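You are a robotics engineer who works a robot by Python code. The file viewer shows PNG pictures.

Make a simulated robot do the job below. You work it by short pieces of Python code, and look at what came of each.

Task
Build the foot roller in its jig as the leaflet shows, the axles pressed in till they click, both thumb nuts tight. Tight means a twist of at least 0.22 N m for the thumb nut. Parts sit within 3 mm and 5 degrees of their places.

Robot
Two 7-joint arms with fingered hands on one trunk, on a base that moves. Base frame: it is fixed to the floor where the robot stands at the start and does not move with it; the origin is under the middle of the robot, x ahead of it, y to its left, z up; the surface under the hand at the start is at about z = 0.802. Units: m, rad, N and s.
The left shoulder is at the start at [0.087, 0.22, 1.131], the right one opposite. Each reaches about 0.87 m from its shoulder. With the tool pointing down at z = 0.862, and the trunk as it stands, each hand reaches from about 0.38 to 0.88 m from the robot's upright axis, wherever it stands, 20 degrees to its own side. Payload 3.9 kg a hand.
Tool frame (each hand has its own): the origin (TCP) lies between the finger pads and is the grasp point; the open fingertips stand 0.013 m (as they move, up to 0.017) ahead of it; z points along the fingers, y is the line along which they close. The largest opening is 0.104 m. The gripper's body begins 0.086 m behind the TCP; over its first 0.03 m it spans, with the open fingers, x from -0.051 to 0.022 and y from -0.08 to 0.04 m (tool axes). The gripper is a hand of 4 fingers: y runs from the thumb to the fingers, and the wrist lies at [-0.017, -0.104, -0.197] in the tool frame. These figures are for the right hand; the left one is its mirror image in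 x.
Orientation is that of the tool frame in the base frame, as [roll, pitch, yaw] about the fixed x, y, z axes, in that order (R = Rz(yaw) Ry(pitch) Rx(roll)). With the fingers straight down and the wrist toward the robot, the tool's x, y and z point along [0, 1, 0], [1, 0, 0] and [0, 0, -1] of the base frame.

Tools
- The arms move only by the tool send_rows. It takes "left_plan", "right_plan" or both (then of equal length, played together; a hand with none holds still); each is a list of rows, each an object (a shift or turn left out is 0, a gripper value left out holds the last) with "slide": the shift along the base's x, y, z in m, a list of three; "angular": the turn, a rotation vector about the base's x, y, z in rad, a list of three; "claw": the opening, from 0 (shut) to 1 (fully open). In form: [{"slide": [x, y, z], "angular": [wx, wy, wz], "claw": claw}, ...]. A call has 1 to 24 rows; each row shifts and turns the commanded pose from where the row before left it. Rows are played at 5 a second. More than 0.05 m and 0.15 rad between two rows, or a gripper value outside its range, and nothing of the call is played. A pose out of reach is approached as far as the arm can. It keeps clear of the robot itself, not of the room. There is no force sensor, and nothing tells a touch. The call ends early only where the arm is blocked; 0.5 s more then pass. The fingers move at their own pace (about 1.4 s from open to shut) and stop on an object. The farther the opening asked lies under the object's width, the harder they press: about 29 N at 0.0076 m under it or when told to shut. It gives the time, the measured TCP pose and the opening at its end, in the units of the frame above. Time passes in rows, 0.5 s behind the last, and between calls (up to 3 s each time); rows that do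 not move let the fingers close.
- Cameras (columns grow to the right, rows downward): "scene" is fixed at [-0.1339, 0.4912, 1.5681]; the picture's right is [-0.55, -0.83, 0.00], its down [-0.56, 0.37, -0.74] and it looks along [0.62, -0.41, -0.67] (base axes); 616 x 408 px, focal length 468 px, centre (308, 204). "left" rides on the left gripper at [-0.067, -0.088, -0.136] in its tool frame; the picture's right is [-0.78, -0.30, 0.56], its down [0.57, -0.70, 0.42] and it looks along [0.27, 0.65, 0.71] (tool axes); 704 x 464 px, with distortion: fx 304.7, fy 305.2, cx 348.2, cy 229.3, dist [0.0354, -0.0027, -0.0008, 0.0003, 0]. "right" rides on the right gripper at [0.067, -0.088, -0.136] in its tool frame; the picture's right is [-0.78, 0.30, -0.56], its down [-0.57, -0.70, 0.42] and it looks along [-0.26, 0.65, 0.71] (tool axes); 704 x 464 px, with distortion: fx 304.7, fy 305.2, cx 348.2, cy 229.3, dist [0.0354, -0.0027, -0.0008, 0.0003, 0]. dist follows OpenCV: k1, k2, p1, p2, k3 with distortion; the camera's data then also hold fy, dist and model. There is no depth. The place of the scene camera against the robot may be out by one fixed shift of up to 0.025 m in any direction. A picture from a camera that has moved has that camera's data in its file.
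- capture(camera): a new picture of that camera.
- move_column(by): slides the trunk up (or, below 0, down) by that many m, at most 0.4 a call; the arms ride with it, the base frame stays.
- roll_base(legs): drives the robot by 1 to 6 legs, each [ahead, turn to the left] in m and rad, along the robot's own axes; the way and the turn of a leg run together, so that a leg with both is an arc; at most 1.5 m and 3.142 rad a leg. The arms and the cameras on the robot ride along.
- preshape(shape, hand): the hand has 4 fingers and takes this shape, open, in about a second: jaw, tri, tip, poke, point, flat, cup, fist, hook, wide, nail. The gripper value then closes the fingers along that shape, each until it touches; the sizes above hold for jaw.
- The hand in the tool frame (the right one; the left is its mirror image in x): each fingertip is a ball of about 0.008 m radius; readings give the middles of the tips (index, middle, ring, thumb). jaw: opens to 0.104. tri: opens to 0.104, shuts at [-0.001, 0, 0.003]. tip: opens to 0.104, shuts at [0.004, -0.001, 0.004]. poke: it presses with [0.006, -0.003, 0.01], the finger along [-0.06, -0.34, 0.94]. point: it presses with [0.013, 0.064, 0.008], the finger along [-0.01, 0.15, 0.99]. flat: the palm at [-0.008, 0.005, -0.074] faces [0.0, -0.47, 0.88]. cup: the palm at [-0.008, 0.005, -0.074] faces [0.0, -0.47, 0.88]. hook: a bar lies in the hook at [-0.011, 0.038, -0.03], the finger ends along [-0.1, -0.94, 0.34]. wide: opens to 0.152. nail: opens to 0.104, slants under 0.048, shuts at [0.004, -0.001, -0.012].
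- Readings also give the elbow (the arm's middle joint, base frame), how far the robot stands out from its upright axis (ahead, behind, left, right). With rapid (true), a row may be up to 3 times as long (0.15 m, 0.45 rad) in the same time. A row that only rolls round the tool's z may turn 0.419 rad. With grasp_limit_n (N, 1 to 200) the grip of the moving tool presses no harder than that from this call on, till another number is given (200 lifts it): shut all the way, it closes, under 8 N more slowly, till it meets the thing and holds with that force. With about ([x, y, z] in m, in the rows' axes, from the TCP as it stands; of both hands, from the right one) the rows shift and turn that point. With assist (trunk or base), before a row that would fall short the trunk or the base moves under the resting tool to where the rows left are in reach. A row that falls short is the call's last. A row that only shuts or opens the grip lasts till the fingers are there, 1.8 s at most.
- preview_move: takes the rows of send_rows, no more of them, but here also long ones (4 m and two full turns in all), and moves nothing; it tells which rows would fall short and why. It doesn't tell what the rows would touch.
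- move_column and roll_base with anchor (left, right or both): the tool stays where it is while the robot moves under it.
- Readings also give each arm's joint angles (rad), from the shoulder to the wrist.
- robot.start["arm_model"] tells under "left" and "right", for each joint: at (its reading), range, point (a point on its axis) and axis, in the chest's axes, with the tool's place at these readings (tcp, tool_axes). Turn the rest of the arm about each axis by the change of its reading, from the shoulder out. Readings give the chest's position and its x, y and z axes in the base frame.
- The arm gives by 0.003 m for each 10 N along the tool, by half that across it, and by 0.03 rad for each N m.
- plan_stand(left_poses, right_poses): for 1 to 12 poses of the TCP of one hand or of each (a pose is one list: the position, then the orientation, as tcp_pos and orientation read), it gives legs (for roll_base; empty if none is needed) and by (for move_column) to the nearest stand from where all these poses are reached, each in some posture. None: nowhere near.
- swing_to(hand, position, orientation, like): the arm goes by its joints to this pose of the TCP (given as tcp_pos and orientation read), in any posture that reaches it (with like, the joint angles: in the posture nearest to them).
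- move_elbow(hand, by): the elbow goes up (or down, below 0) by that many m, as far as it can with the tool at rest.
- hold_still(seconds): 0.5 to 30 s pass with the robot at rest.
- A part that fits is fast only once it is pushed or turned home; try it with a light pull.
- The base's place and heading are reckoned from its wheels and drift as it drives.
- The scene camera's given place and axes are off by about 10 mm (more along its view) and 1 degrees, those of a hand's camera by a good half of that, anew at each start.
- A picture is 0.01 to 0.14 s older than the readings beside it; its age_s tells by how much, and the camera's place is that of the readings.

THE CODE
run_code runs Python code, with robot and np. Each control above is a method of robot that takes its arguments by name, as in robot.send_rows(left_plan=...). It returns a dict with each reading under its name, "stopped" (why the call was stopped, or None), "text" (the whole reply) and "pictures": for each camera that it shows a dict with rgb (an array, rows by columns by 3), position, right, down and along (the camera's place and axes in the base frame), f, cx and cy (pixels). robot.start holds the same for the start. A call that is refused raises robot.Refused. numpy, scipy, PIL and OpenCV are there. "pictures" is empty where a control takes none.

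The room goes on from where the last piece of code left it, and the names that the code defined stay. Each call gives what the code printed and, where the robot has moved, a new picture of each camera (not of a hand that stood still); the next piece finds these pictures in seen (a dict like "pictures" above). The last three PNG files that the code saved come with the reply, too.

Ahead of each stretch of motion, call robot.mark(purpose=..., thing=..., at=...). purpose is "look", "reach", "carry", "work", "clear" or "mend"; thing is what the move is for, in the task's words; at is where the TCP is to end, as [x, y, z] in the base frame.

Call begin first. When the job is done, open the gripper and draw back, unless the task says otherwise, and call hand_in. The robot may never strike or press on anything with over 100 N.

Request:
begin()

```text
The code runs in /workdir/runs/start0.
clock: 0.0
left_tcp_pos: [0.5611, 0.2306, 1.1004]
left_orientation: [3.14, 0.002, 1.571]
left_opening: 0.1035
left_shape: jaw
left_fingertips: [[-0.0124, 0.0593, 0.0029], [0.0113, 0.0601, 0.0038], [0.0354, 0.06, 0.0003], [-0.0001, -0.0605, 0.0008]]
left_joint angles: [0.976, 1.323, -0.478, 2.143, 1.243, -1.588, 0.942]
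left_elbow: [0.2351, 0.4703, 1.1341]
right_tcp_pos: [0.5016, -0.1943, 1.1317]
right_orientation: [-3.142, 0.001, 1.571]
right_opening: 0.1035
right_shape: jaw
right_fingertips: [[0.0121, 0.0586, 0.0025], [-0.0114, 0.0603, 0.0036], [-0.0345, 0.0595, 0.0002], [-0.0003, -0.0596, 0.0007]]
right_joint angles: [1.093, 1.321, -0.367, 1.932, -1.798, 1.719, -2.396]
right_elbow: [0.2431, -0.4649, 1.1574]
trunk travel left (down, up): [-0.575, 0.365]
robot x, y, heading: [0.0012, -0.0002, 0.002]
stands out: [0.638, 0.235, 0.544, 0.541]
chest position: [-0.0004, 0.0004, 1.123]
chest axes: [[1.0, 0.0, -0.0002], [0.0, 1.0, 0.0], [0.0002, 0.0, 1.0]]
at 0 s; pictures: scene, right, left
```

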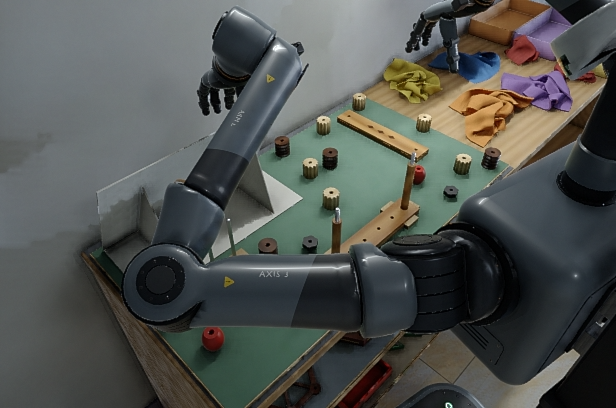

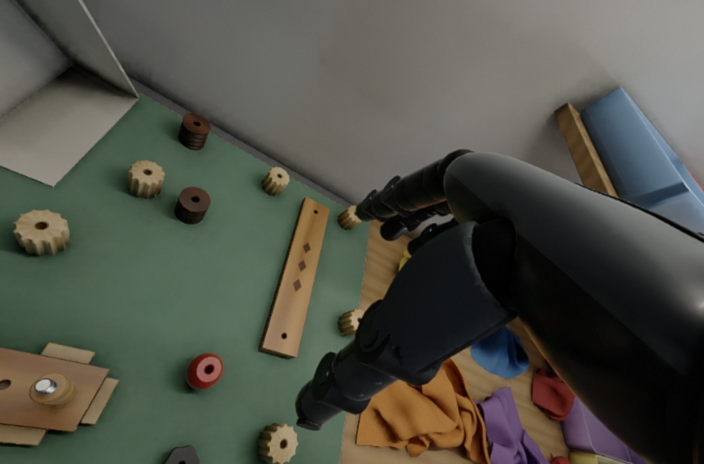

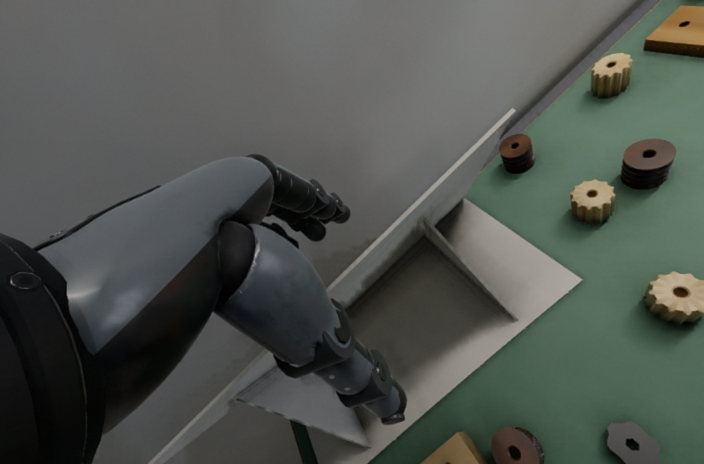

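```python
import cv2, json
from PIL import Image
print(robot.start.keys())
print(robot.start['arm_model'])
for k,v in robot.start['pictures'].items():
    print(k, {a:b for a,b in v.items() if a!='rgb'})
def save(name, rgb, box=None, s=3):
    im=Image.fromarray(rgb)
    if box: im=im.crop(box)
    im=im.resize((int(im.width*s),int(im.height*s)),Image.LANCZOS)
    im.save(name)
P=robot.start['pictures']
save('a.png',P['scene']['rgb'],s=2.5)
save('b.png',P['left']['rgb'],s=2)
save('c.png',P['right']['rgb'],s=2)
import os; print(os.getcwd(), os.listdir('.'))
```

```text
dict_keys(['stopped', 'text', 'clock', 'left_tcp_pos', 'left_orientation', 'left_opening', 'left_shape', 'left_fingertips', 'left_joint angles', 'left_elbow', 'right_tcp_pos', 'right_orientation', 'right_opening', 'right_shape', 'right_fingertips', 'right_joint angles', 'right_elbow', 'trunk travel left (down, up)', 'robot x, y, heading', 'stands out', 'chest position', 'chest axes', 'pictures', 'arm_model'])
{'left': {'at': [0.97494, 1.32313, -0.47787, 2.14274, 1.2425, -1.58877, 0.94195], 'range': [[-1.15192, 2.96706], [-0.40143, 2.56563], [-2.56563, 2.56563], [0.03491, 2.51327], [-2.86234, 2.86234], [-2.00713, 2.00713], [-3.00197, 3.00197]], 'point': [[0.0698, 0.1535, 0.0001], [0.0868, 0.2204, 0.0087], [0.1242, 0.2986, 0.0064], [0.2359, 0.4699, 0.0135], [0.3101, 0.3981, 0.0598], [0.4562, 0.247, 0.1751], [0.4893, 0.247, 0.1312]], 'axis': [[0.0001, -0.9553, -0.2955], [0.5611, -0.2446, 0.7908], [-0.4309, -0.902, 0.0268], [0.3695, -0.2034, -0.9067], [-0.459, 0.8085, -0.3684], [-0.6457, -0.5884, -0.4868], [-0.6019, -0.0001, 0.7985]], 'slides': [False, False, False, False, False, False, False], 'tcp': [0.5607, 0.2302, -0.0214], 'tool_axes': [[-0.0003, 1.0, -0.0001], [1.0, 0.0003, 0.0002], [0.0002, -0.0001, -1.0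]]}, 'right': {'at': [1.09205, 1.32156, -0.36582, 1.93208, -1.79804, 1.7188, -2.39704], 'range': [[-1.15192, 2.96706], [-0.40143, 2.56563], [-2.56563, 2.56563], [0.03491, 2.51327], [-2.86234, 2.86234], [-2.00713, 2.00713], [-3.00197, 3.00197]], 'point': [[0.0698, -0.1535, 0.0001], [0.088, -0.2198, 0.0107], [0.1282, -0.2966, 0.0126], [0.2429, -0.4646, 0.0351], [0.3168, -0.4122, 0.1027], [0.3975, -0.2116, 0.2064], [0.4306, -0.2115, 0.1624]], 'axis': [[-0.0001, -0.9553, 0.2955], [-0.4605, -0.2623, -0.848], [0.4633, -0.8859, 0.0224], [-0.5423, -0.2634, 0.7978], [0.492, 0.6702, 0.5556], [-0.5414, 0.7353, -0.4076], [0.6017, 0.0003, -0.7987]], 'slides': [False, False, False, False, False, False, False], 'tcp': [0.5019, -0.1947, 0.0098], 'tool_axes': [[-0.0003, 1.0, 0.0002], [1.0, 0.0003, -0.0001], [-0.0001, 0.0002, -1.0]]}}
scene {'position': array([-0.1339,  0.4912,  1.5681]), 'right': array([-0.5512, -0.8344,  0.    ]), 'down': array([-0.5605,  0.3702, -0.7408]), 'along': array([ 0.6181, -0.4083, -0.6717]), 'f': 467.7, 'cx': 308.0, 'cy': 204.0, 'age_s': 0.093}
right {'position': array([ 0.4136, -0.1289,  1.2677]), 'right': array([ 0.2958, -0.7768,  0.5558]), 'down': array([-0.7015, -0.5717, -0.4256]), 'along': array([ 0.6483, -0.2641, -0.7142]), 'f': 304.7, 'cx': 348.2, 'cy': 229.3, 'fy': 305.2, 'dist': array([ 0.0354, -0.0027, -0.0008,  0.0003,  0.    ]), 'model': 'radial', 'age_s': 0.101}
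left {'position': array([0.4734, 0.1629, 1.2381]), 'right': array([-0.2953, -0.7774, -0.5553]), 'down': array([-0.7028,  0.5705, -0.425 ]), 'along': array([ 0.6472,  0.2648, -0.7149]), 'f': 304.7, 'cx': 348.2, 'cy': 229.3, 'fy': 305.2, 'dist': array([ 0.0354, -0.0027, -0.0008,  0.0003,  0.    ]), 'model': 'radial', 'age_s': 0.081}
/workdir/runs/start0 ['now.json', '.link', '.new', 'a.png', '.mark', 'c.png', '.shown', 'printed.txt', 'pics', 'b.png']
at 0 s; pictures: a.png, b.png, c.png
```

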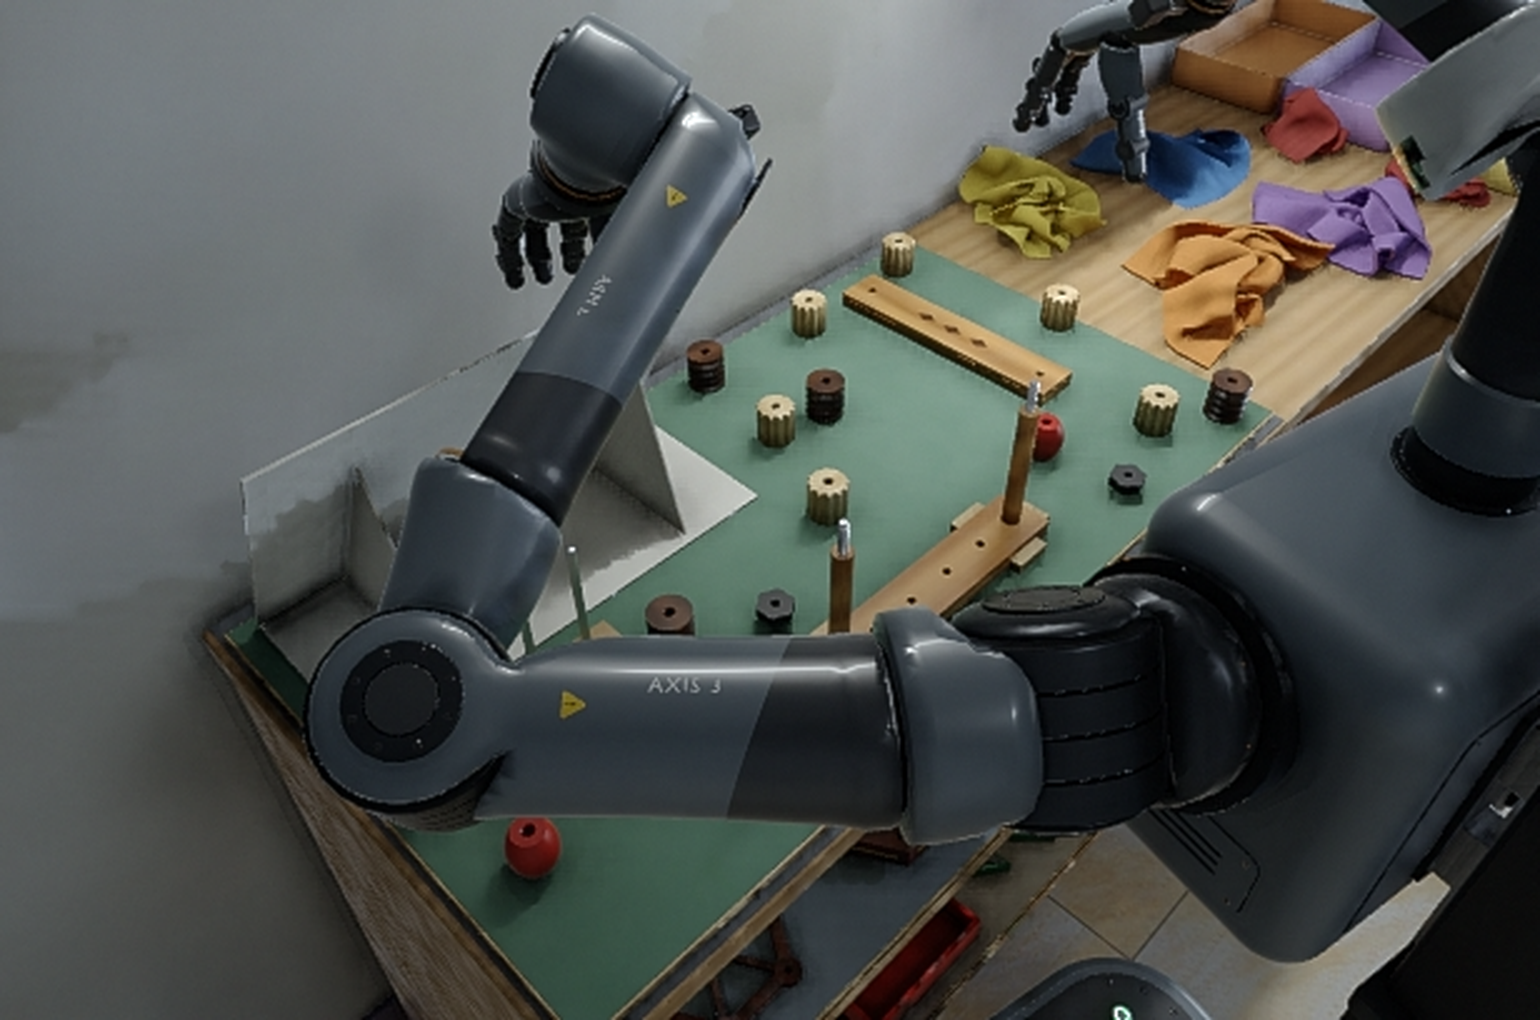

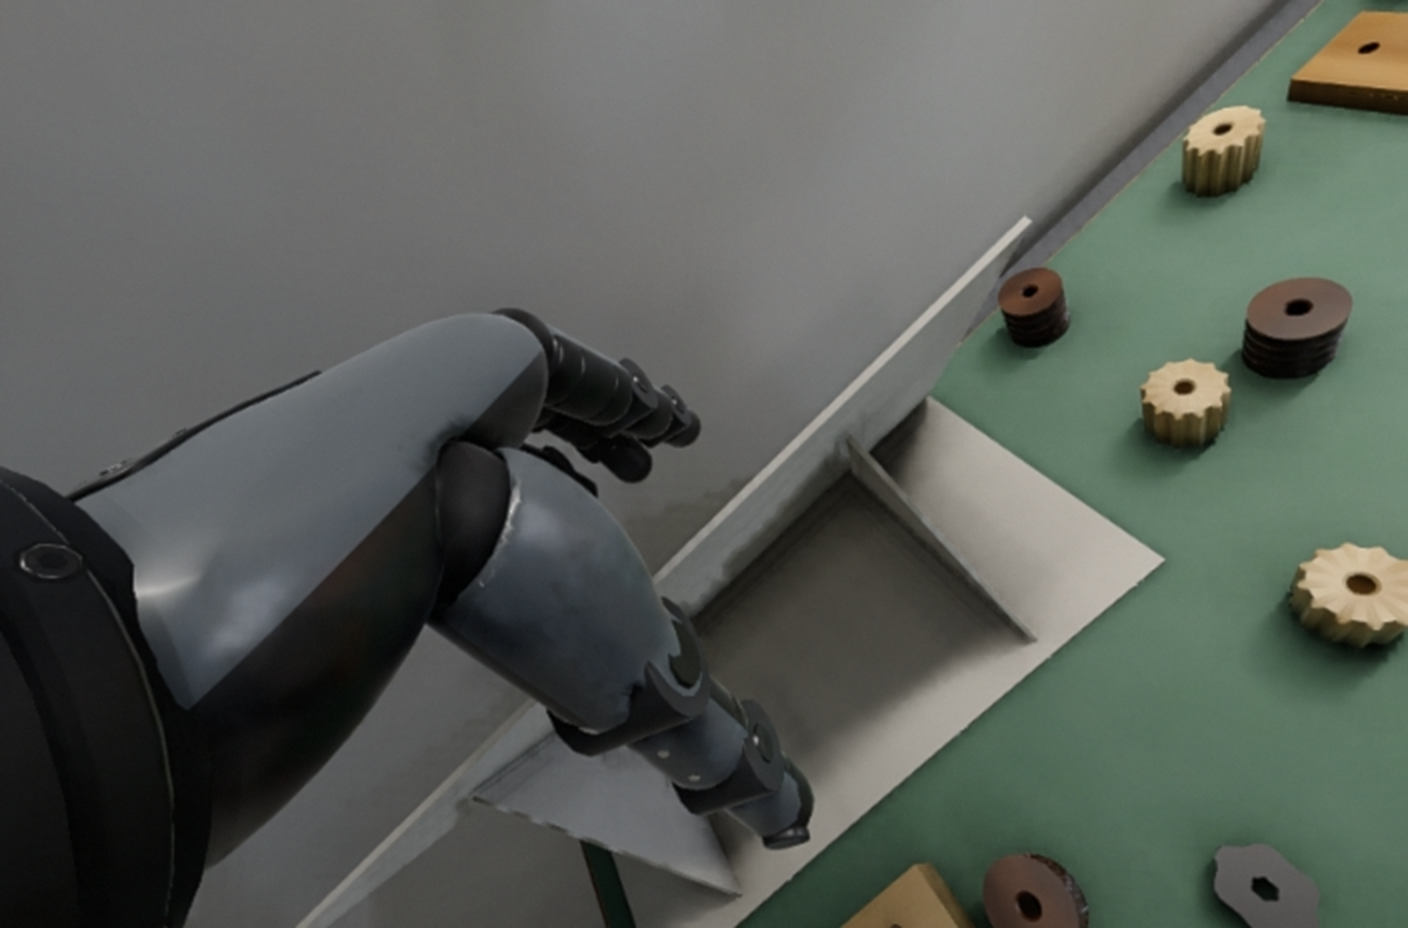

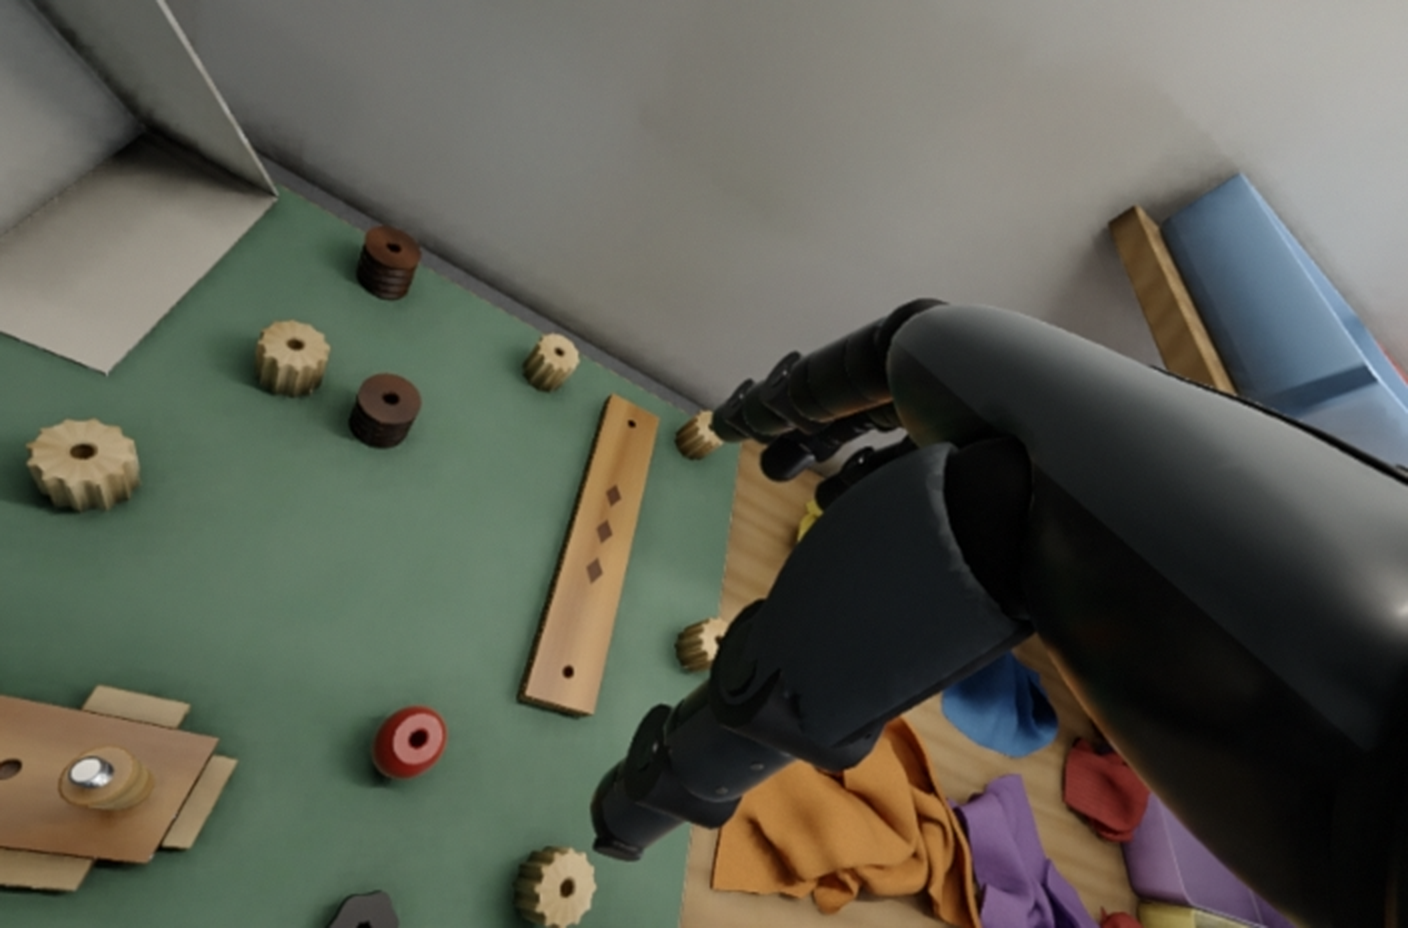

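```python
def Rcam(p): return np.stack([p['right'],p['down'],p['along']],1)
def Kof(p): return np.array([[p['f'],0,p['cx']],[0,p.get('fy',p['f']),p['cy']],[0,0,1]])
def Dof(p): return np.array(p.get('dist',np.zeros(5)),float)
def proj(p,X):
    X=np.atleast_2d(np.array(X,float)); c=(X-p['position'])@Rcam(p)
    x=c[:,0]/c[:,2]; y=c[:,1]/c[:,2]; k1,k2,p1,p2,k3=Dof(p); r2=x*x+y*y
    rad=1+k1*r2+k2*r2*r2
    xd=x*rad+2*p1*x*y+p2*(r2+2*x*x); yd=y*rad+p1*(r2+2*y*y)+2*p2*x*y
    uv=np.stack([p['f']*xd+p['cx'],p.get('fy',p['f'])*yd+p['cy']],1)
    uv[(c[:,2]<=0.005)|(r2>4)]=-1e4
    return uv
def ray(p,uv):
    n=cv2.undistortPoints(np.array([[uv]],float),Kof(p),Dof(p))[0,0]
    d=Rcam(p)@np.array([n[0],n[1],1.]); return d/np.linalg.norm(d)
def hit(p,uv,z):
    d=ray(p,uv); return p['position']+d*(z-p['position'][2])/d[2]
def tri(obs):
    A=np.zeros((3,3));b=np.zeros(3)
    for p,uv in obs:
        d=ray(p,uv);M=np.eye(3)-np.outer(d,d);A+=M;b+=M@p['position']
    X=np.linalg.solve(A,b)
    return X,[np.round(proj(p,X)[0]-uv,1) for p,uv in obs]
def ortho(p,z,x0=0.15,x1=0.95,y0=-0.5,y1=0.65,res=0.001,grid=0.05):
    xs=np.arange(x1,x0,-res); ys=np.arange(y1,y0,-res)
    X,Y=np.meshgrid(xs,ys,indexing='ij')
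    uv=proj(p,np.stack([X.ravel(),Y.ravel(),np.full(X.size,z)],1)).astype(np.float32)
    im=cv2.remap(p['rgb'],uv[:,0].reshape(X.shape),uv[:,1].reshape(X.shape),cv2.INTER_CUBIC)
    im=np.ascontiguousarray(im)
    if grid:
        for g in np.arange(np.ceil(x0/grid)*grid,x1,grid):
            r=int(round((x1-g)/res)); cv2.line(im,(0,r),(12,r),(255,255,0),1); cv2.putText(im,'%.3g'%g,(14,r+4),0,0.4,(255,255,0),1)
            for h in np.arange(np.ceil(y0/grid)*grid,y1,grid):
                c=int(round((y1-h)/res)); cv2.circle(im,(c,r),1,(255,255,0),-1)
        for h in np.arange(np.ceil(y0/grid)*grid,y1,grid):
            c=int(round((y1-h)/res)); cv2.putText(im,'%.3g'%round(h,4),(c-14,12),0,0.4,(255,255,0),1)
    return im
P0=robot.start['pictures']
for n,k in zip('abc',['scene','left','right']):
    Image.fromarray(ortho(P0[k],0.802)).save(n+'.png')
```

```text
at 0 s; pictures: a.png, b.png, c.png
```

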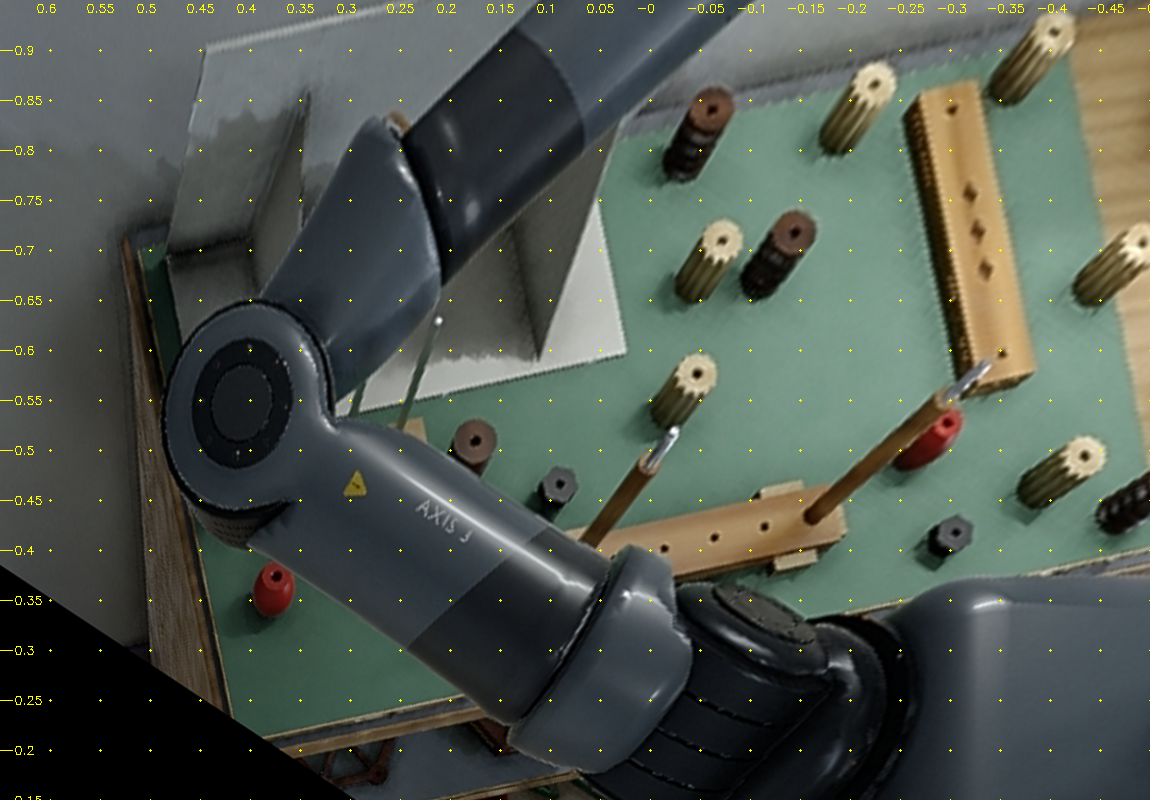

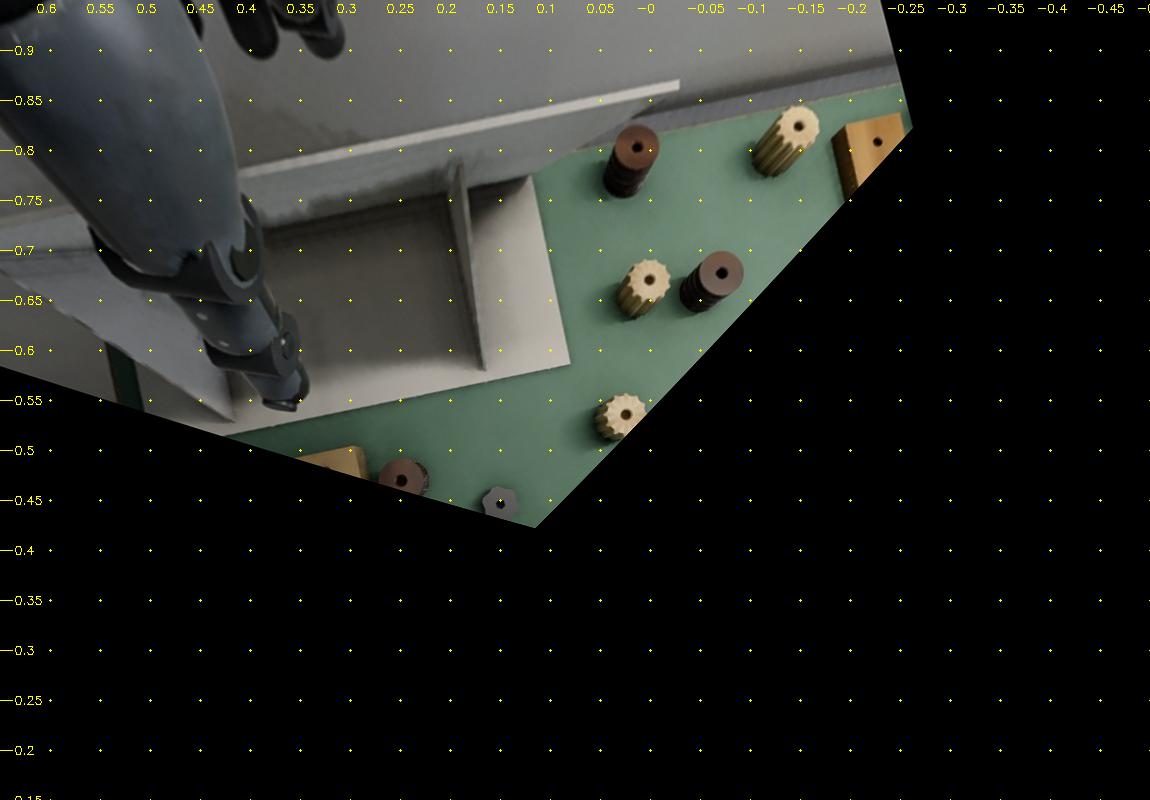

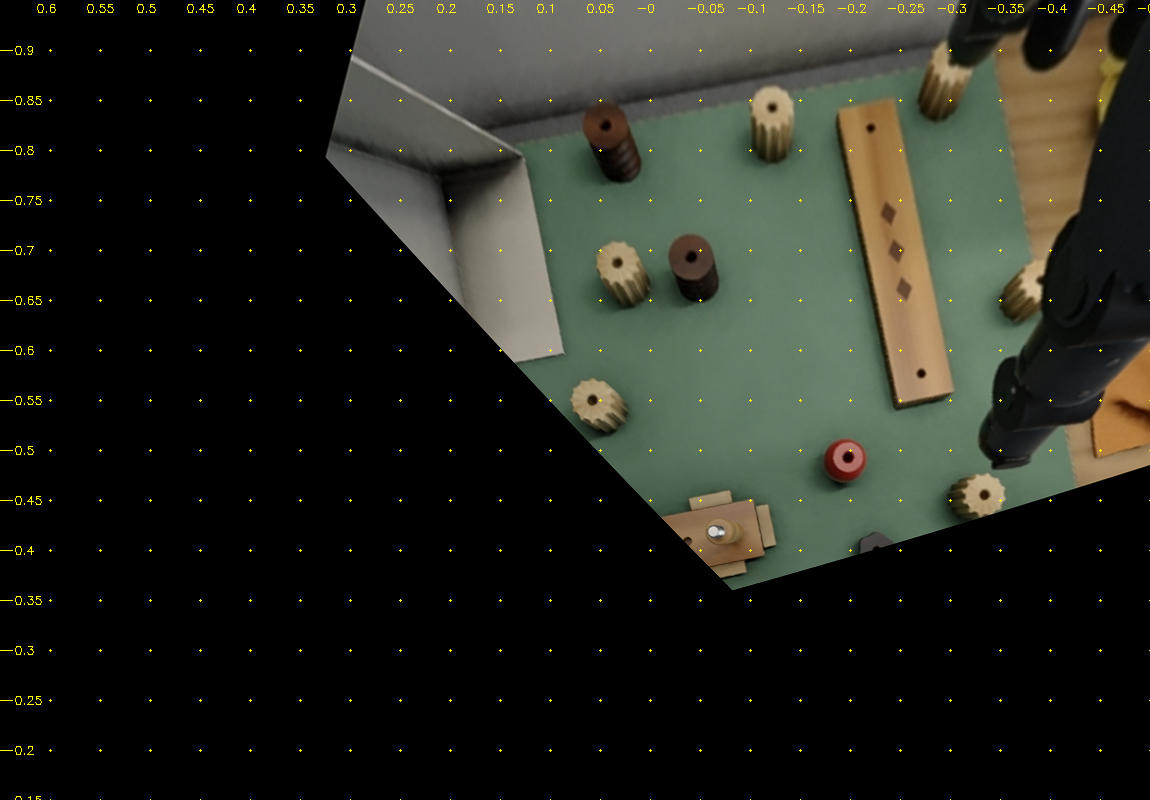

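```python
from scipy.spatial.transform import Rotation as Rot, Slerp
S=dict(robot.start)
LOG=[]
def upd(r):
    global S
    for k,v in r.items():
        if k not in('pictures',): S[k]=v
    LOG.append({k:v for k,v in r.items() if k not in('pictures','text')})
    return r
def pose(h):
    return np.array(S[h+'_tcp_pos'],float), Rot.from_euler('xyz',S[h+'_orientation'])
def Rdown(yaw_deg=0):
    return Rot.from_euler('z',yaw_deg,degrees=True)*Rot.from_matrix(np.array([[0,1,0],[1,0,0],[0,0,-1.]]).T)
CMD={h:pose(h) for h in('left','right')}
def mkrows(p0,R0,p1,R1,n=None,claw=None,vmax=0.04,wmax=0.13,ease=True):
    d=np.array(p1)-p0; w=(R1*R0.inv()).as_rotvec()
    if n is None:
        n=max(1,int(np.ceil(max(np.linalg.norm(d)/vmax,np.linalg.norm(w)/wmax))))
        if ease and n>=2: n+=1
    wt=np.ones(n)
    if ease and n>=3: wt[0]=wt[-1]=0.5
    wt/=wt.sum()
    rows=[]
    for a in wt:
        r={'slide':(d*a).tolist(),'angular':(w*a).tolist()}
        if claw is not None: r['claw']=float(claw)
        rows.append(r)
    return rows
def show(r,h=None):
    for hh in ([h] if h else ['left','right']):
        print(hh,np.round(r[hh+'_tcp_pos'],4),np.round(r[hh+'_orientation'],3),'open',r[hh+'_opening'],'q',r[hh+'_joint angles'],'elb',r[hh+'_elbow'])
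    print('t',r['clock'],'stopped',r['stopped'],'chest',r['chest position'])
p0,R0=CMD['left']
rows=mkrows(p0,R0,[0.37,0.40,1.10],Rdown(10))
pv=robot.preview_move(left_plan=rows); print(pv['text'])
```

```text
every row is in reach
left fingertips at the last pose, as now bent (base frame): [[0.43, 0.398, 1.097], [0.427, 0.421, 1.096], [0.423, 0.444, 1.1], [0.311, 0.389, 1.099]]
at 0 s; pictures: scene
```

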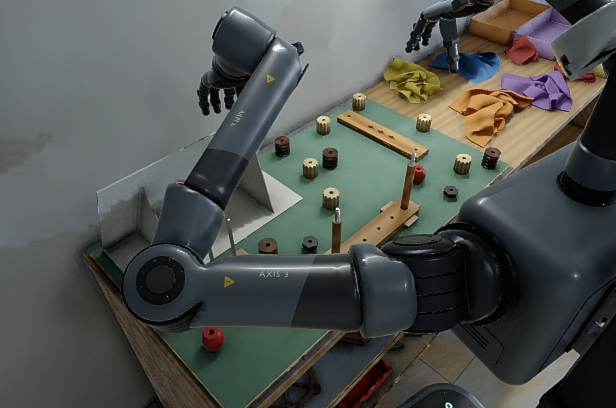

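```python
def go(h,p1,R1=None,claw=None,n=None,vmax=0.04,wmax=0.13,extra=None,**kw):
    p0,R0=CMD[h]
    if R1 is None: R1=R0
    rows=mkrows(p0,R0,p1,R1,n,claw,vmax,wmax)
    if extra: rows+=extra
    r=upd(robot.send_rows(**{h+'_plan':rows},**kw))
    CMD[h]=(np.array(p1,float),R1)
    show(r,h); return r
robot.mark(purpose='look',thing='leaflet and axles',at=[0.37,0.40,1.10])
r=go('left',[0.37,0.40,1.10],Rdown(10))
print(r['text']); print(r['pictures'].keys())
```

```text
left [0.3683 0.3983 1.1013] [3.140e+00 3.000e-03 1.744e+00] open 0.1035 q [-0.316, 1.232, 1.031, 2.492, 1.468, -1.784, 0.7] elb [0.0316, 0.5024, 1.0524]
t 2.2 stopped None chest [0.0003, -0.0005, 1.1211]
clock: 2.2
left_tcp_pos: [0.3683, 0.3983, 1.1013]
left_orientation: [3.14, 0.003, 1.744]
left_opening: 0.1035
left_shape: jaw
left_fingertips: [[-0.0124, 0.0593, 0.0029], [0.0113, 0.0601, 0.0038], [0.0354, 0.06, 0.0003], [-0.0001, -0.0605, 0.0008]]
left_joint angles: [-0.316, 1.232, 1.031, 2.492, 1.468, -1.784, 0.7]
left_elbow: [0.0316, 0.5024, 1.0524]
right_tcp_pos: [0.5019, -0.1943, 1.1315]
right_orientation: [-3.14, 0.001, 1.571]
right_opening: 0.1035
right_shape: jaw
right_fingertips: [[0.0121, 0.0586, 0.0025], [-0.0114, 0.0603, 0.0036], [-0.0346, 0.06, 0.0002], [-0.0003, -0.0596, 0.0007]]
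right_joint angles: [1.096, 1.319, -0.367, 1.929, -1.798, 1.721, -2.398]
right_elbow: [0.2451, -0.464, 1.154]
left joints allow a turn about the tool's z of: [3.491, 0.0]
trunk travel left (down, up): [-0.575, 0.365]
robot x, y, heading: [0.0012, -0.0002, 0.002]
stands out: [0.58, 0.235, 0.573, 0.541]
chest position: [0.0003, -0.0005, 1.1211]
chest axes: [[1.0, 0.0002, -0.0003], [-0.0002, 1.0, 0.0001], [0.0003, -0.0001, 1.0]]
dict_keys([])
at 2 s; pictures: scene, left
```

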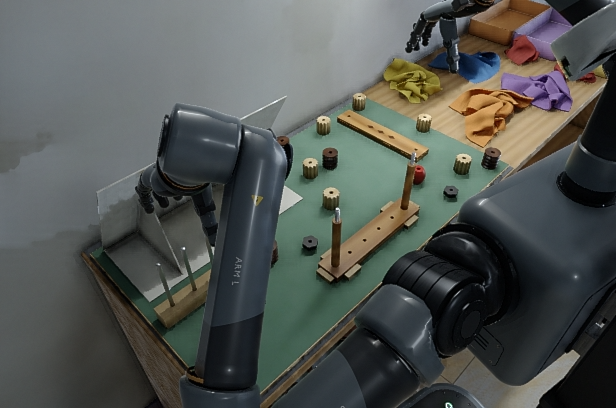

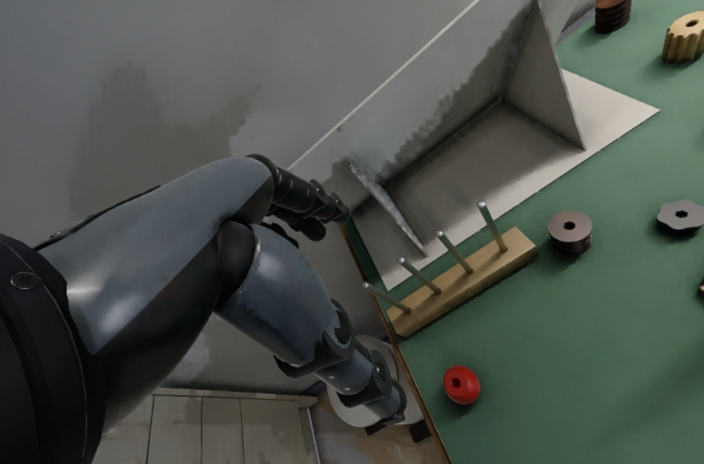

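```python
P1=dict(seen)
print({k:{a:b for a,b in v.items() if a!='rgb'} for k,v in seen.items()})
save('a.png',P1['scene']['rgb'],(60,60,460,380),s=4)
save('b.png',P1['left']['rgb'],s=2.2)
```

```text
{'scene': {'position': array([-0.1339,  0.4912,  1.5681]), 'right': array([-0.5512, -0.8344,  0.    ]), 'down': array([-0.5605,  0.3702, -0.7408]), 'along': array([ 0.6181, -0.4083, -0.6717]), 'f': 467.7, 'cx': 308.0, 'cy': 204.0, 'age_s': 0.093}, 'right': {'position': array([ 0.4139, -0.1289,  1.2675]), 'right': array([ 0.2963, -0.7769,  0.5555]), 'down': array([-0.7016, -0.5718, -0.4253]), 'along': array([ 0.6479, -0.2637, -0.7146]), 'f': 304.7, 'cx': 348.2, 'cy': 229.3, 'fy': 305.2, 'dist': array([ 0.0354, -0.0027, -0.0008,  0.0003,  0.    ]), 'model': 'radial', 'age_s': 0.1}, 'left': {'position': array([0.2933, 0.3157, 1.2378]), 'right': array([-0.1543, -0.8164, -0.5564]), 'down': array([-0.7895,  0.4404, -0.4275]), 'along': array([ 0.5941,  0.3734, -0.7125]), 'f': 304.7, 'cx': 348.2, 'cy': 229.3, 'fy': 305.2, 'dist': array([ 0.0354, -0.0027, -0.0008,  0.0003,  0.    ]), 'model': 'radial', 'age_s': 0.08}}
at 2 s; pictures: a.png, b.png
```

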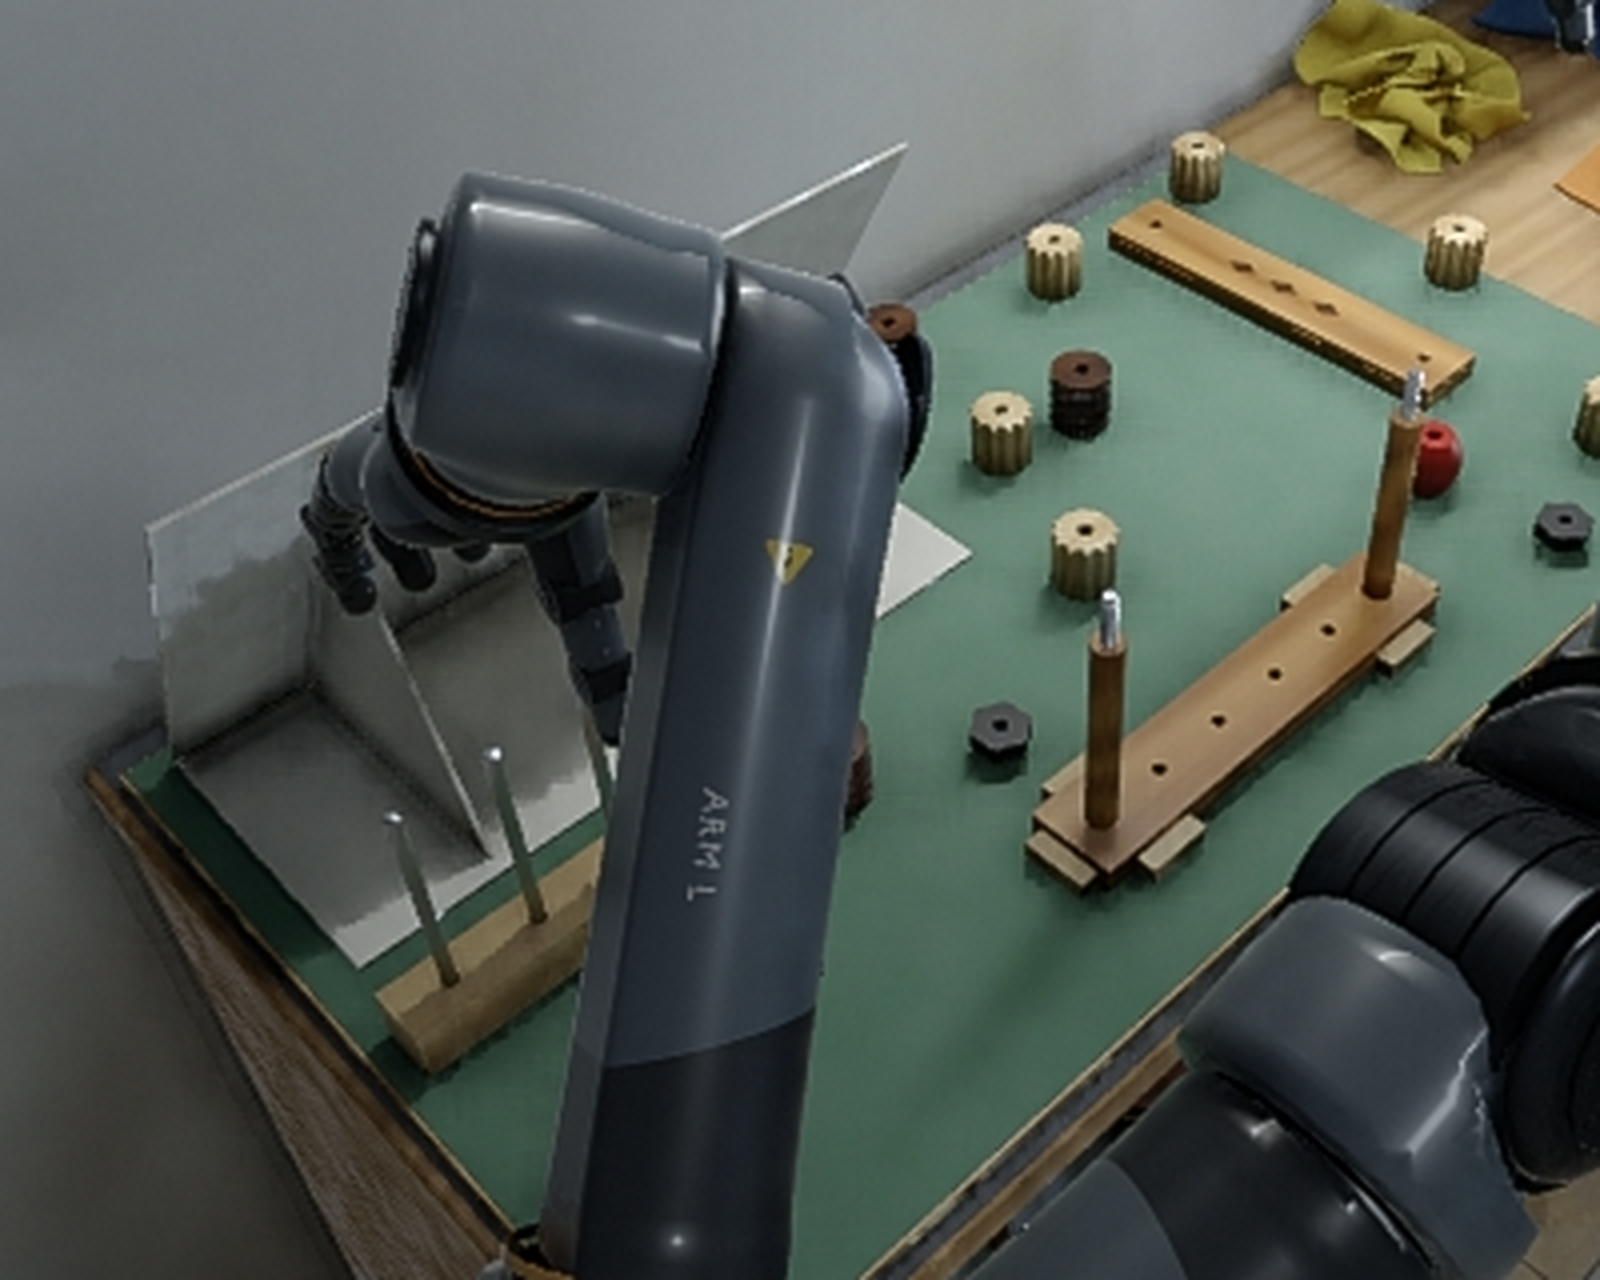

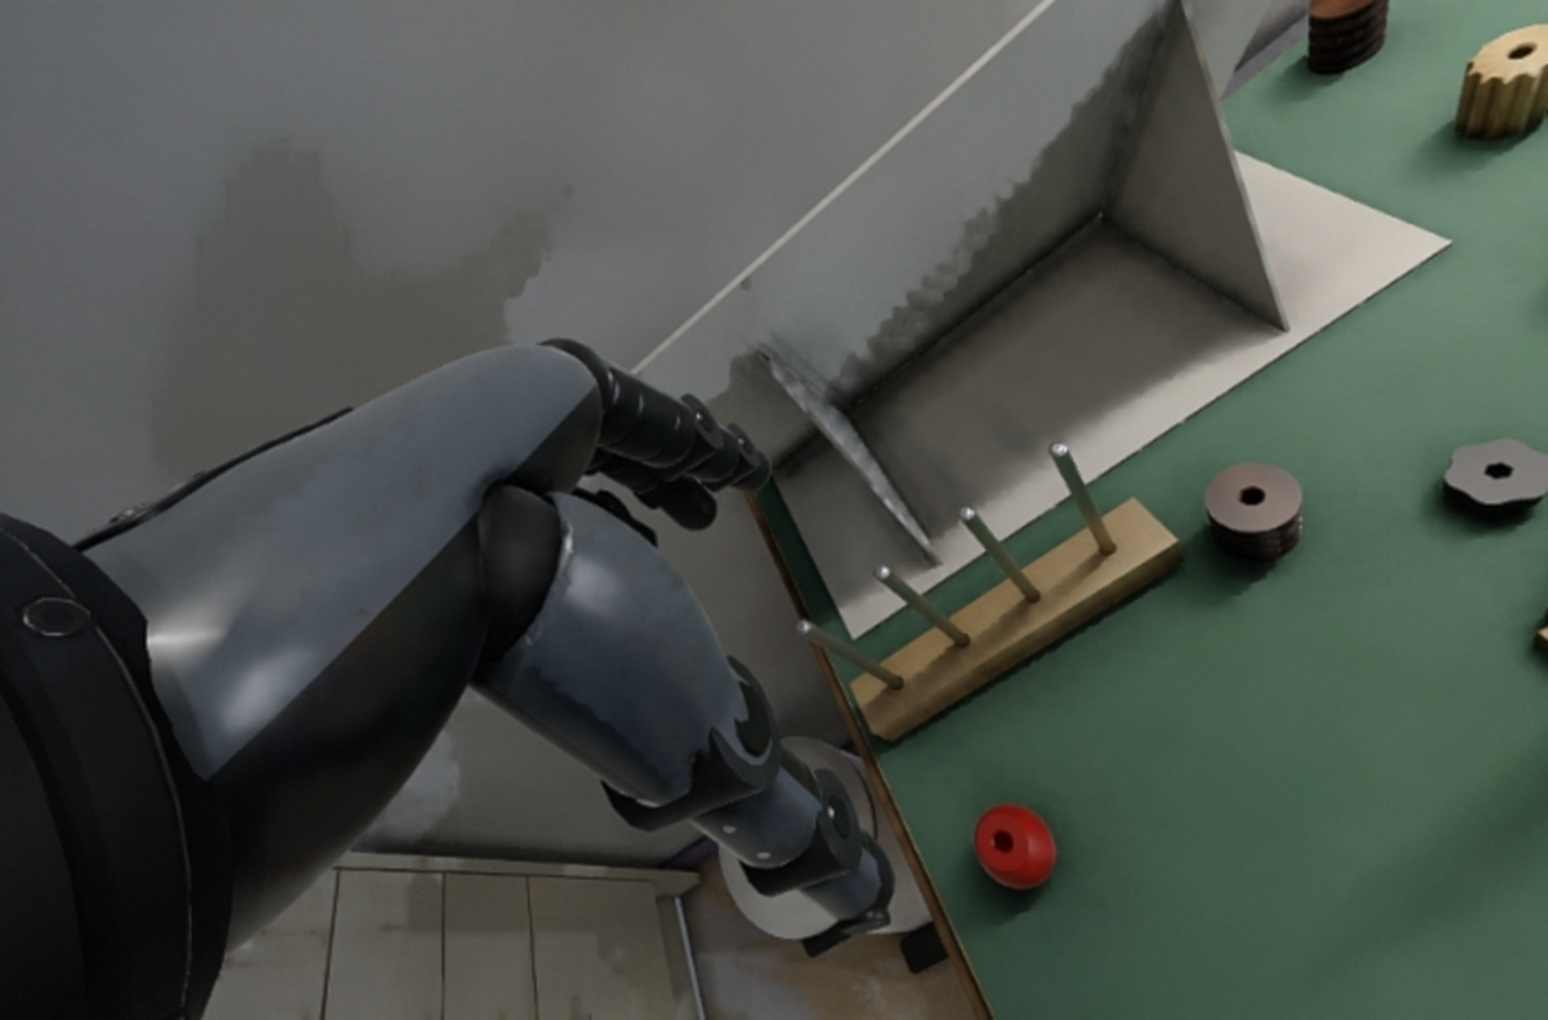

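```python
from scipy.optimize import least_squares
PIC={'s0':('scene',P0['scene']),'l0':('left',P0['left']),'r0':('right',P0['right']),'s1':('scene',P1['scene']),'l1':('left',P1['left'])}
OBS=[]
def ob(name,pic,x,y,s=1,off=(0,0),sig=0.6):
    OBS.append((name,pic,np.array([(x+0.5)/s-0.5+off[0],(y+0.5)/s-0.5+off[1]]),sig))
def s1(n,x,y): ob(n,'s1',x,y,4,(60,60),0.5)
def s0(n,x,y): ob(n,'s0',x,y,2.5)
def l0(n,x,y): ob(n,'l0',x,y,2)
def r0(n,x,y): ob(n,'r0',x,y,2)
def l1(n,x,y): ob(n,'l1',x,y,2.2)
s1('dA',888,322);l0('dA',1030,291);r0('dA',393,247)
s1('lB',1054,239);l0('lB',1223,129);r0('lB',559,352)
s1('lC',1001,410);l0('lC',1184,387);r0('lC',296,344);l1('lC',1521,50)
s1('dD',1081,369);l0('dD',1298,307);r0('dD',391,398)
s1('lE',1086,529);l0('lE',1361,584);r0('lE',84,451)
s1('st_fr',971,552);l0('st_fr',1165,560);r0('st_fr',107,374);l1('st_fr',1452,242)
s1('nutL',1000,724);l0('nutL',1265,888);l1('nutL',1498,470)
s0('dF',670,613);l0('dF',1029,905);l1('dF',1252,495)
s1('railF',1157,224);l0('railF',1369,48);r0('railF',632,423)
s1('railN',1424,358);r0('railN',568,672)
s1('rR',1435,434);r0('rR',418,738)
s0('rL',527,830);l1('rL',1002,842)
s0('lG',1157,397);r0('lG',568,887)
s1('studR',1416,372);r0('studR',88,772)
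s1('ax1',393,818);l1('ax1',804,627)
s1('ax2',493,753);l1('ax2',882,572)
s0('ax4',572,549);l1('ax4',1058,450)
s1('st_fl',359,968);l1('st_fl',853,638)
s1('st_tr',906,144);l0('st_tr',1029,218)
s1('h4',1328,630);r0('h4',8,769)
l0('st_br',930,398);r0('st_br',277,198)
COR={c:np.zeros(7) for c in('scene','left','right')}
def corr(cam,p,c=None):
    c=COR[cam] if c is None else c
    R=Rcam(p); U,_,Vt=np.linalg.svd(R); R=U@Vt
    q=dict(p); q['position']=p['position']+R@c[:3]; R2=R@Rot.from_rotvec(c[3:6]).as_matrix()
    q['right'],q['down'],q['along']=R2[:,0],R2[:,1],R2[:,2]
    q['f']=p['f']*(1+c[6]); q['fy']=p.get('fy',p['f'])*(1+c[6])
    return q
def C(k): return corr(*PIC[k])
PT={}
ZP={'st_fr':(0.803,0.002),'st_fl':(0.803,0.002)}
def BA(verbose=True,extra=None,sigf=1e-4):
    names=sorted({o[0] for o in OBS}); cams=['scene','left','right']
    X0=[]
    for n in names:
        o=[(C(p),uv) for nn,p,uv,s in OBS if nn==n]
        X0.append(PT[n] if n in PT else (tri(o)[0] if len(o)>1 else hit(o[0][0],o[0][1],0.84)))
    x0=np.concatenate([np.concatenate([COR[c] for c in cams]),np.ravel(X0)])
    pri={'scene':np.array([.018,.018,.022,.015,.015,.015,sigf]),'left':np.array([.004,.004,.005,.008,.008,.008,sigf])}; pri['right']=pri['left']
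    idx={n:i for i,n in enumerate(names)}
    byp={}
    for o in OBS: byp.setdefault(o[1],[]).append(o)
    def res(x,det=False):
        cc={c:x[7*i:7*i+7] for i,c in enumerate(cams)}; X=x[21:].reshape(-1,3); out=[];D=[]
        for p,os_ in byp.items():
            q=corr(PIC[p][0],PIC[p][1],cc[PIC[p][0]])
            e=proj(q,X[[idx[o[0]] for o in os_]])-np.array([o[2] for o in os_])
            out.append((e/np.array([o[3] for o in os_])[:,None]).ravel())
            if det: D+=[(o[0],p,np.round(ee,1)) for o,ee in zip(os_,e)]
        if det: return D
        for c in cams: out.append(cc[c]/pri[c])
        for n,(z,s) in ZP.items():
            if n in idx: out.append([(X[idx[n],2]-z)/s])
        if extra: out.append(extra({n:X[i] for n,i in idx.items()},cc))
        return np.concatenate(out)
    sol=least_squares(res,x0,loss='soft_l1',f_scale=2,x_scale=0.01)
    for i,c in enumerate(cams): COR[c]=sol.x[7*i:7*i+7]
    for n,i in idx.items(): PT[n]=sol.x[21+3*i:24+3*i]
    cov=np.linalg.pinv(sol.jac.T@sol.jac); sd=np.sqrt(np.diag(cov))
    if verbose:
        print('cost',sol.cost,len(OBS))
        for i,c in enumerate(cams): print(c,np.round(COR[c],4),np.round(sd[7*i:7*i+7],4))
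        for n,i in idx.items(): print(n,np.round(PT[n],4),np.round(sd[21+3*i:24+3*i]*1000,1))
        print([d for d in res(sol.x,True) if np.abs(d[2]).max()>1.2])
BA()
```

```text
cost 12.225799209332548 53
scene [-0.0209 -0.0008 -0.006  -0.0205 -0.0187  0.0088 -0.    ] [0.0051 0.0055 0.0057 0.0051 0.005  0.005  0.0001]
left [ 0.0009 -0.0017  0.0014  0.0044 -0.0021 -0.0012  0.    ] [0.0032 0.0032 0.0028 0.0054 0.0054 0.0031 0.0001]
right [-0.0041  0.0013  0.008  -0.0013 -0.0047 -0.0135  0.    ] [0.0033 0.003  0.0029 0.0053 0.0061 0.0052 0.0001]
ax1 [0.4517 0.4575 0.9506] [4.6 4.2 2.8]
ax2 [0.461  0.4077 0.9523] [4.6 4.  3.1]
ax4 [0.4797 0.31   0.9538] [5.2 3.7 4.7]
dA [0.7739 0.026  0.8456] [4.8 3.8 2.7]
dD [ 0.661  -0.0505  0.8445] [4.2 3.4 2.4]
dF [0.474  0.2386 0.8439] [4.3 3.7 2.5]
h4 [ 0.4083 -0.045   0.8193] [3.7 3.1 2.9]
lB [ 0.7939 -0.1208  0.844 ] [4.8 3.7 3.1]
lC [0.6552 0.0147 0.8439] [4.2 3.5 2.2]
lE [0.5335 0.036  0.8435] [4.  3.3 2.2]
lG [ 0.4543 -0.3167  0.8383] [3.6 3.7 4.7]
nutL [0.4514 0.1487 0.8201] [4.1 3.5 2.4]
rL [0.3499 0.4237 0.8437] [4.4 4.2 3.2]
rR [ 0.4853 -0.1918  0.8435] [3.7 3.1 3.6]
railF [ 0.7979 -0.2131  0.8209] [4.9 4.  3.6]
railN [ 0.5684 -0.2637  0.8198] [4.1 3.5 4.3]
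st_br [0.7745 0.118  0.8067] [5.2 4.1 3.6]
st_fl [0.5067 0.4924 0.803 ] [5.1 4.8 1.9]
st_fr [0.5893 0.0791 0.8045] [4.2 3.6 1.9]
st_tr [0.6282 0.0868 1.0688] [5.2 3.9 4.6]
studR [ 0.4172 -0.0912  0.9763] [3.3 2.9 3. ]
[]
at 2 s; pictures: none, as the robot has not moved
```

```python
def bright(rgb,g=0.6): return (255*(rgb/255.)**g).astype(np.uint8)
save('a.png',bright(P1['left']['rgb']),(140,280,480,464),s=4)
save('b.png',bright(P1['scene']['rgb']),(0,200,260,408),s=5)
Image.fromarray(np.vstack([ortho(C('r0'),0.802,0.7,1.0,-0.55,0.6),ortho(C('l0'),0.802,0.7,1.0,-0.55,0.6),ortho(C('s1'),0.802,0.65,1.0,-0.55,0.6)])).save('c.png')
```

```text
at 2 s; pictures: a.png, b.png, c.png
```

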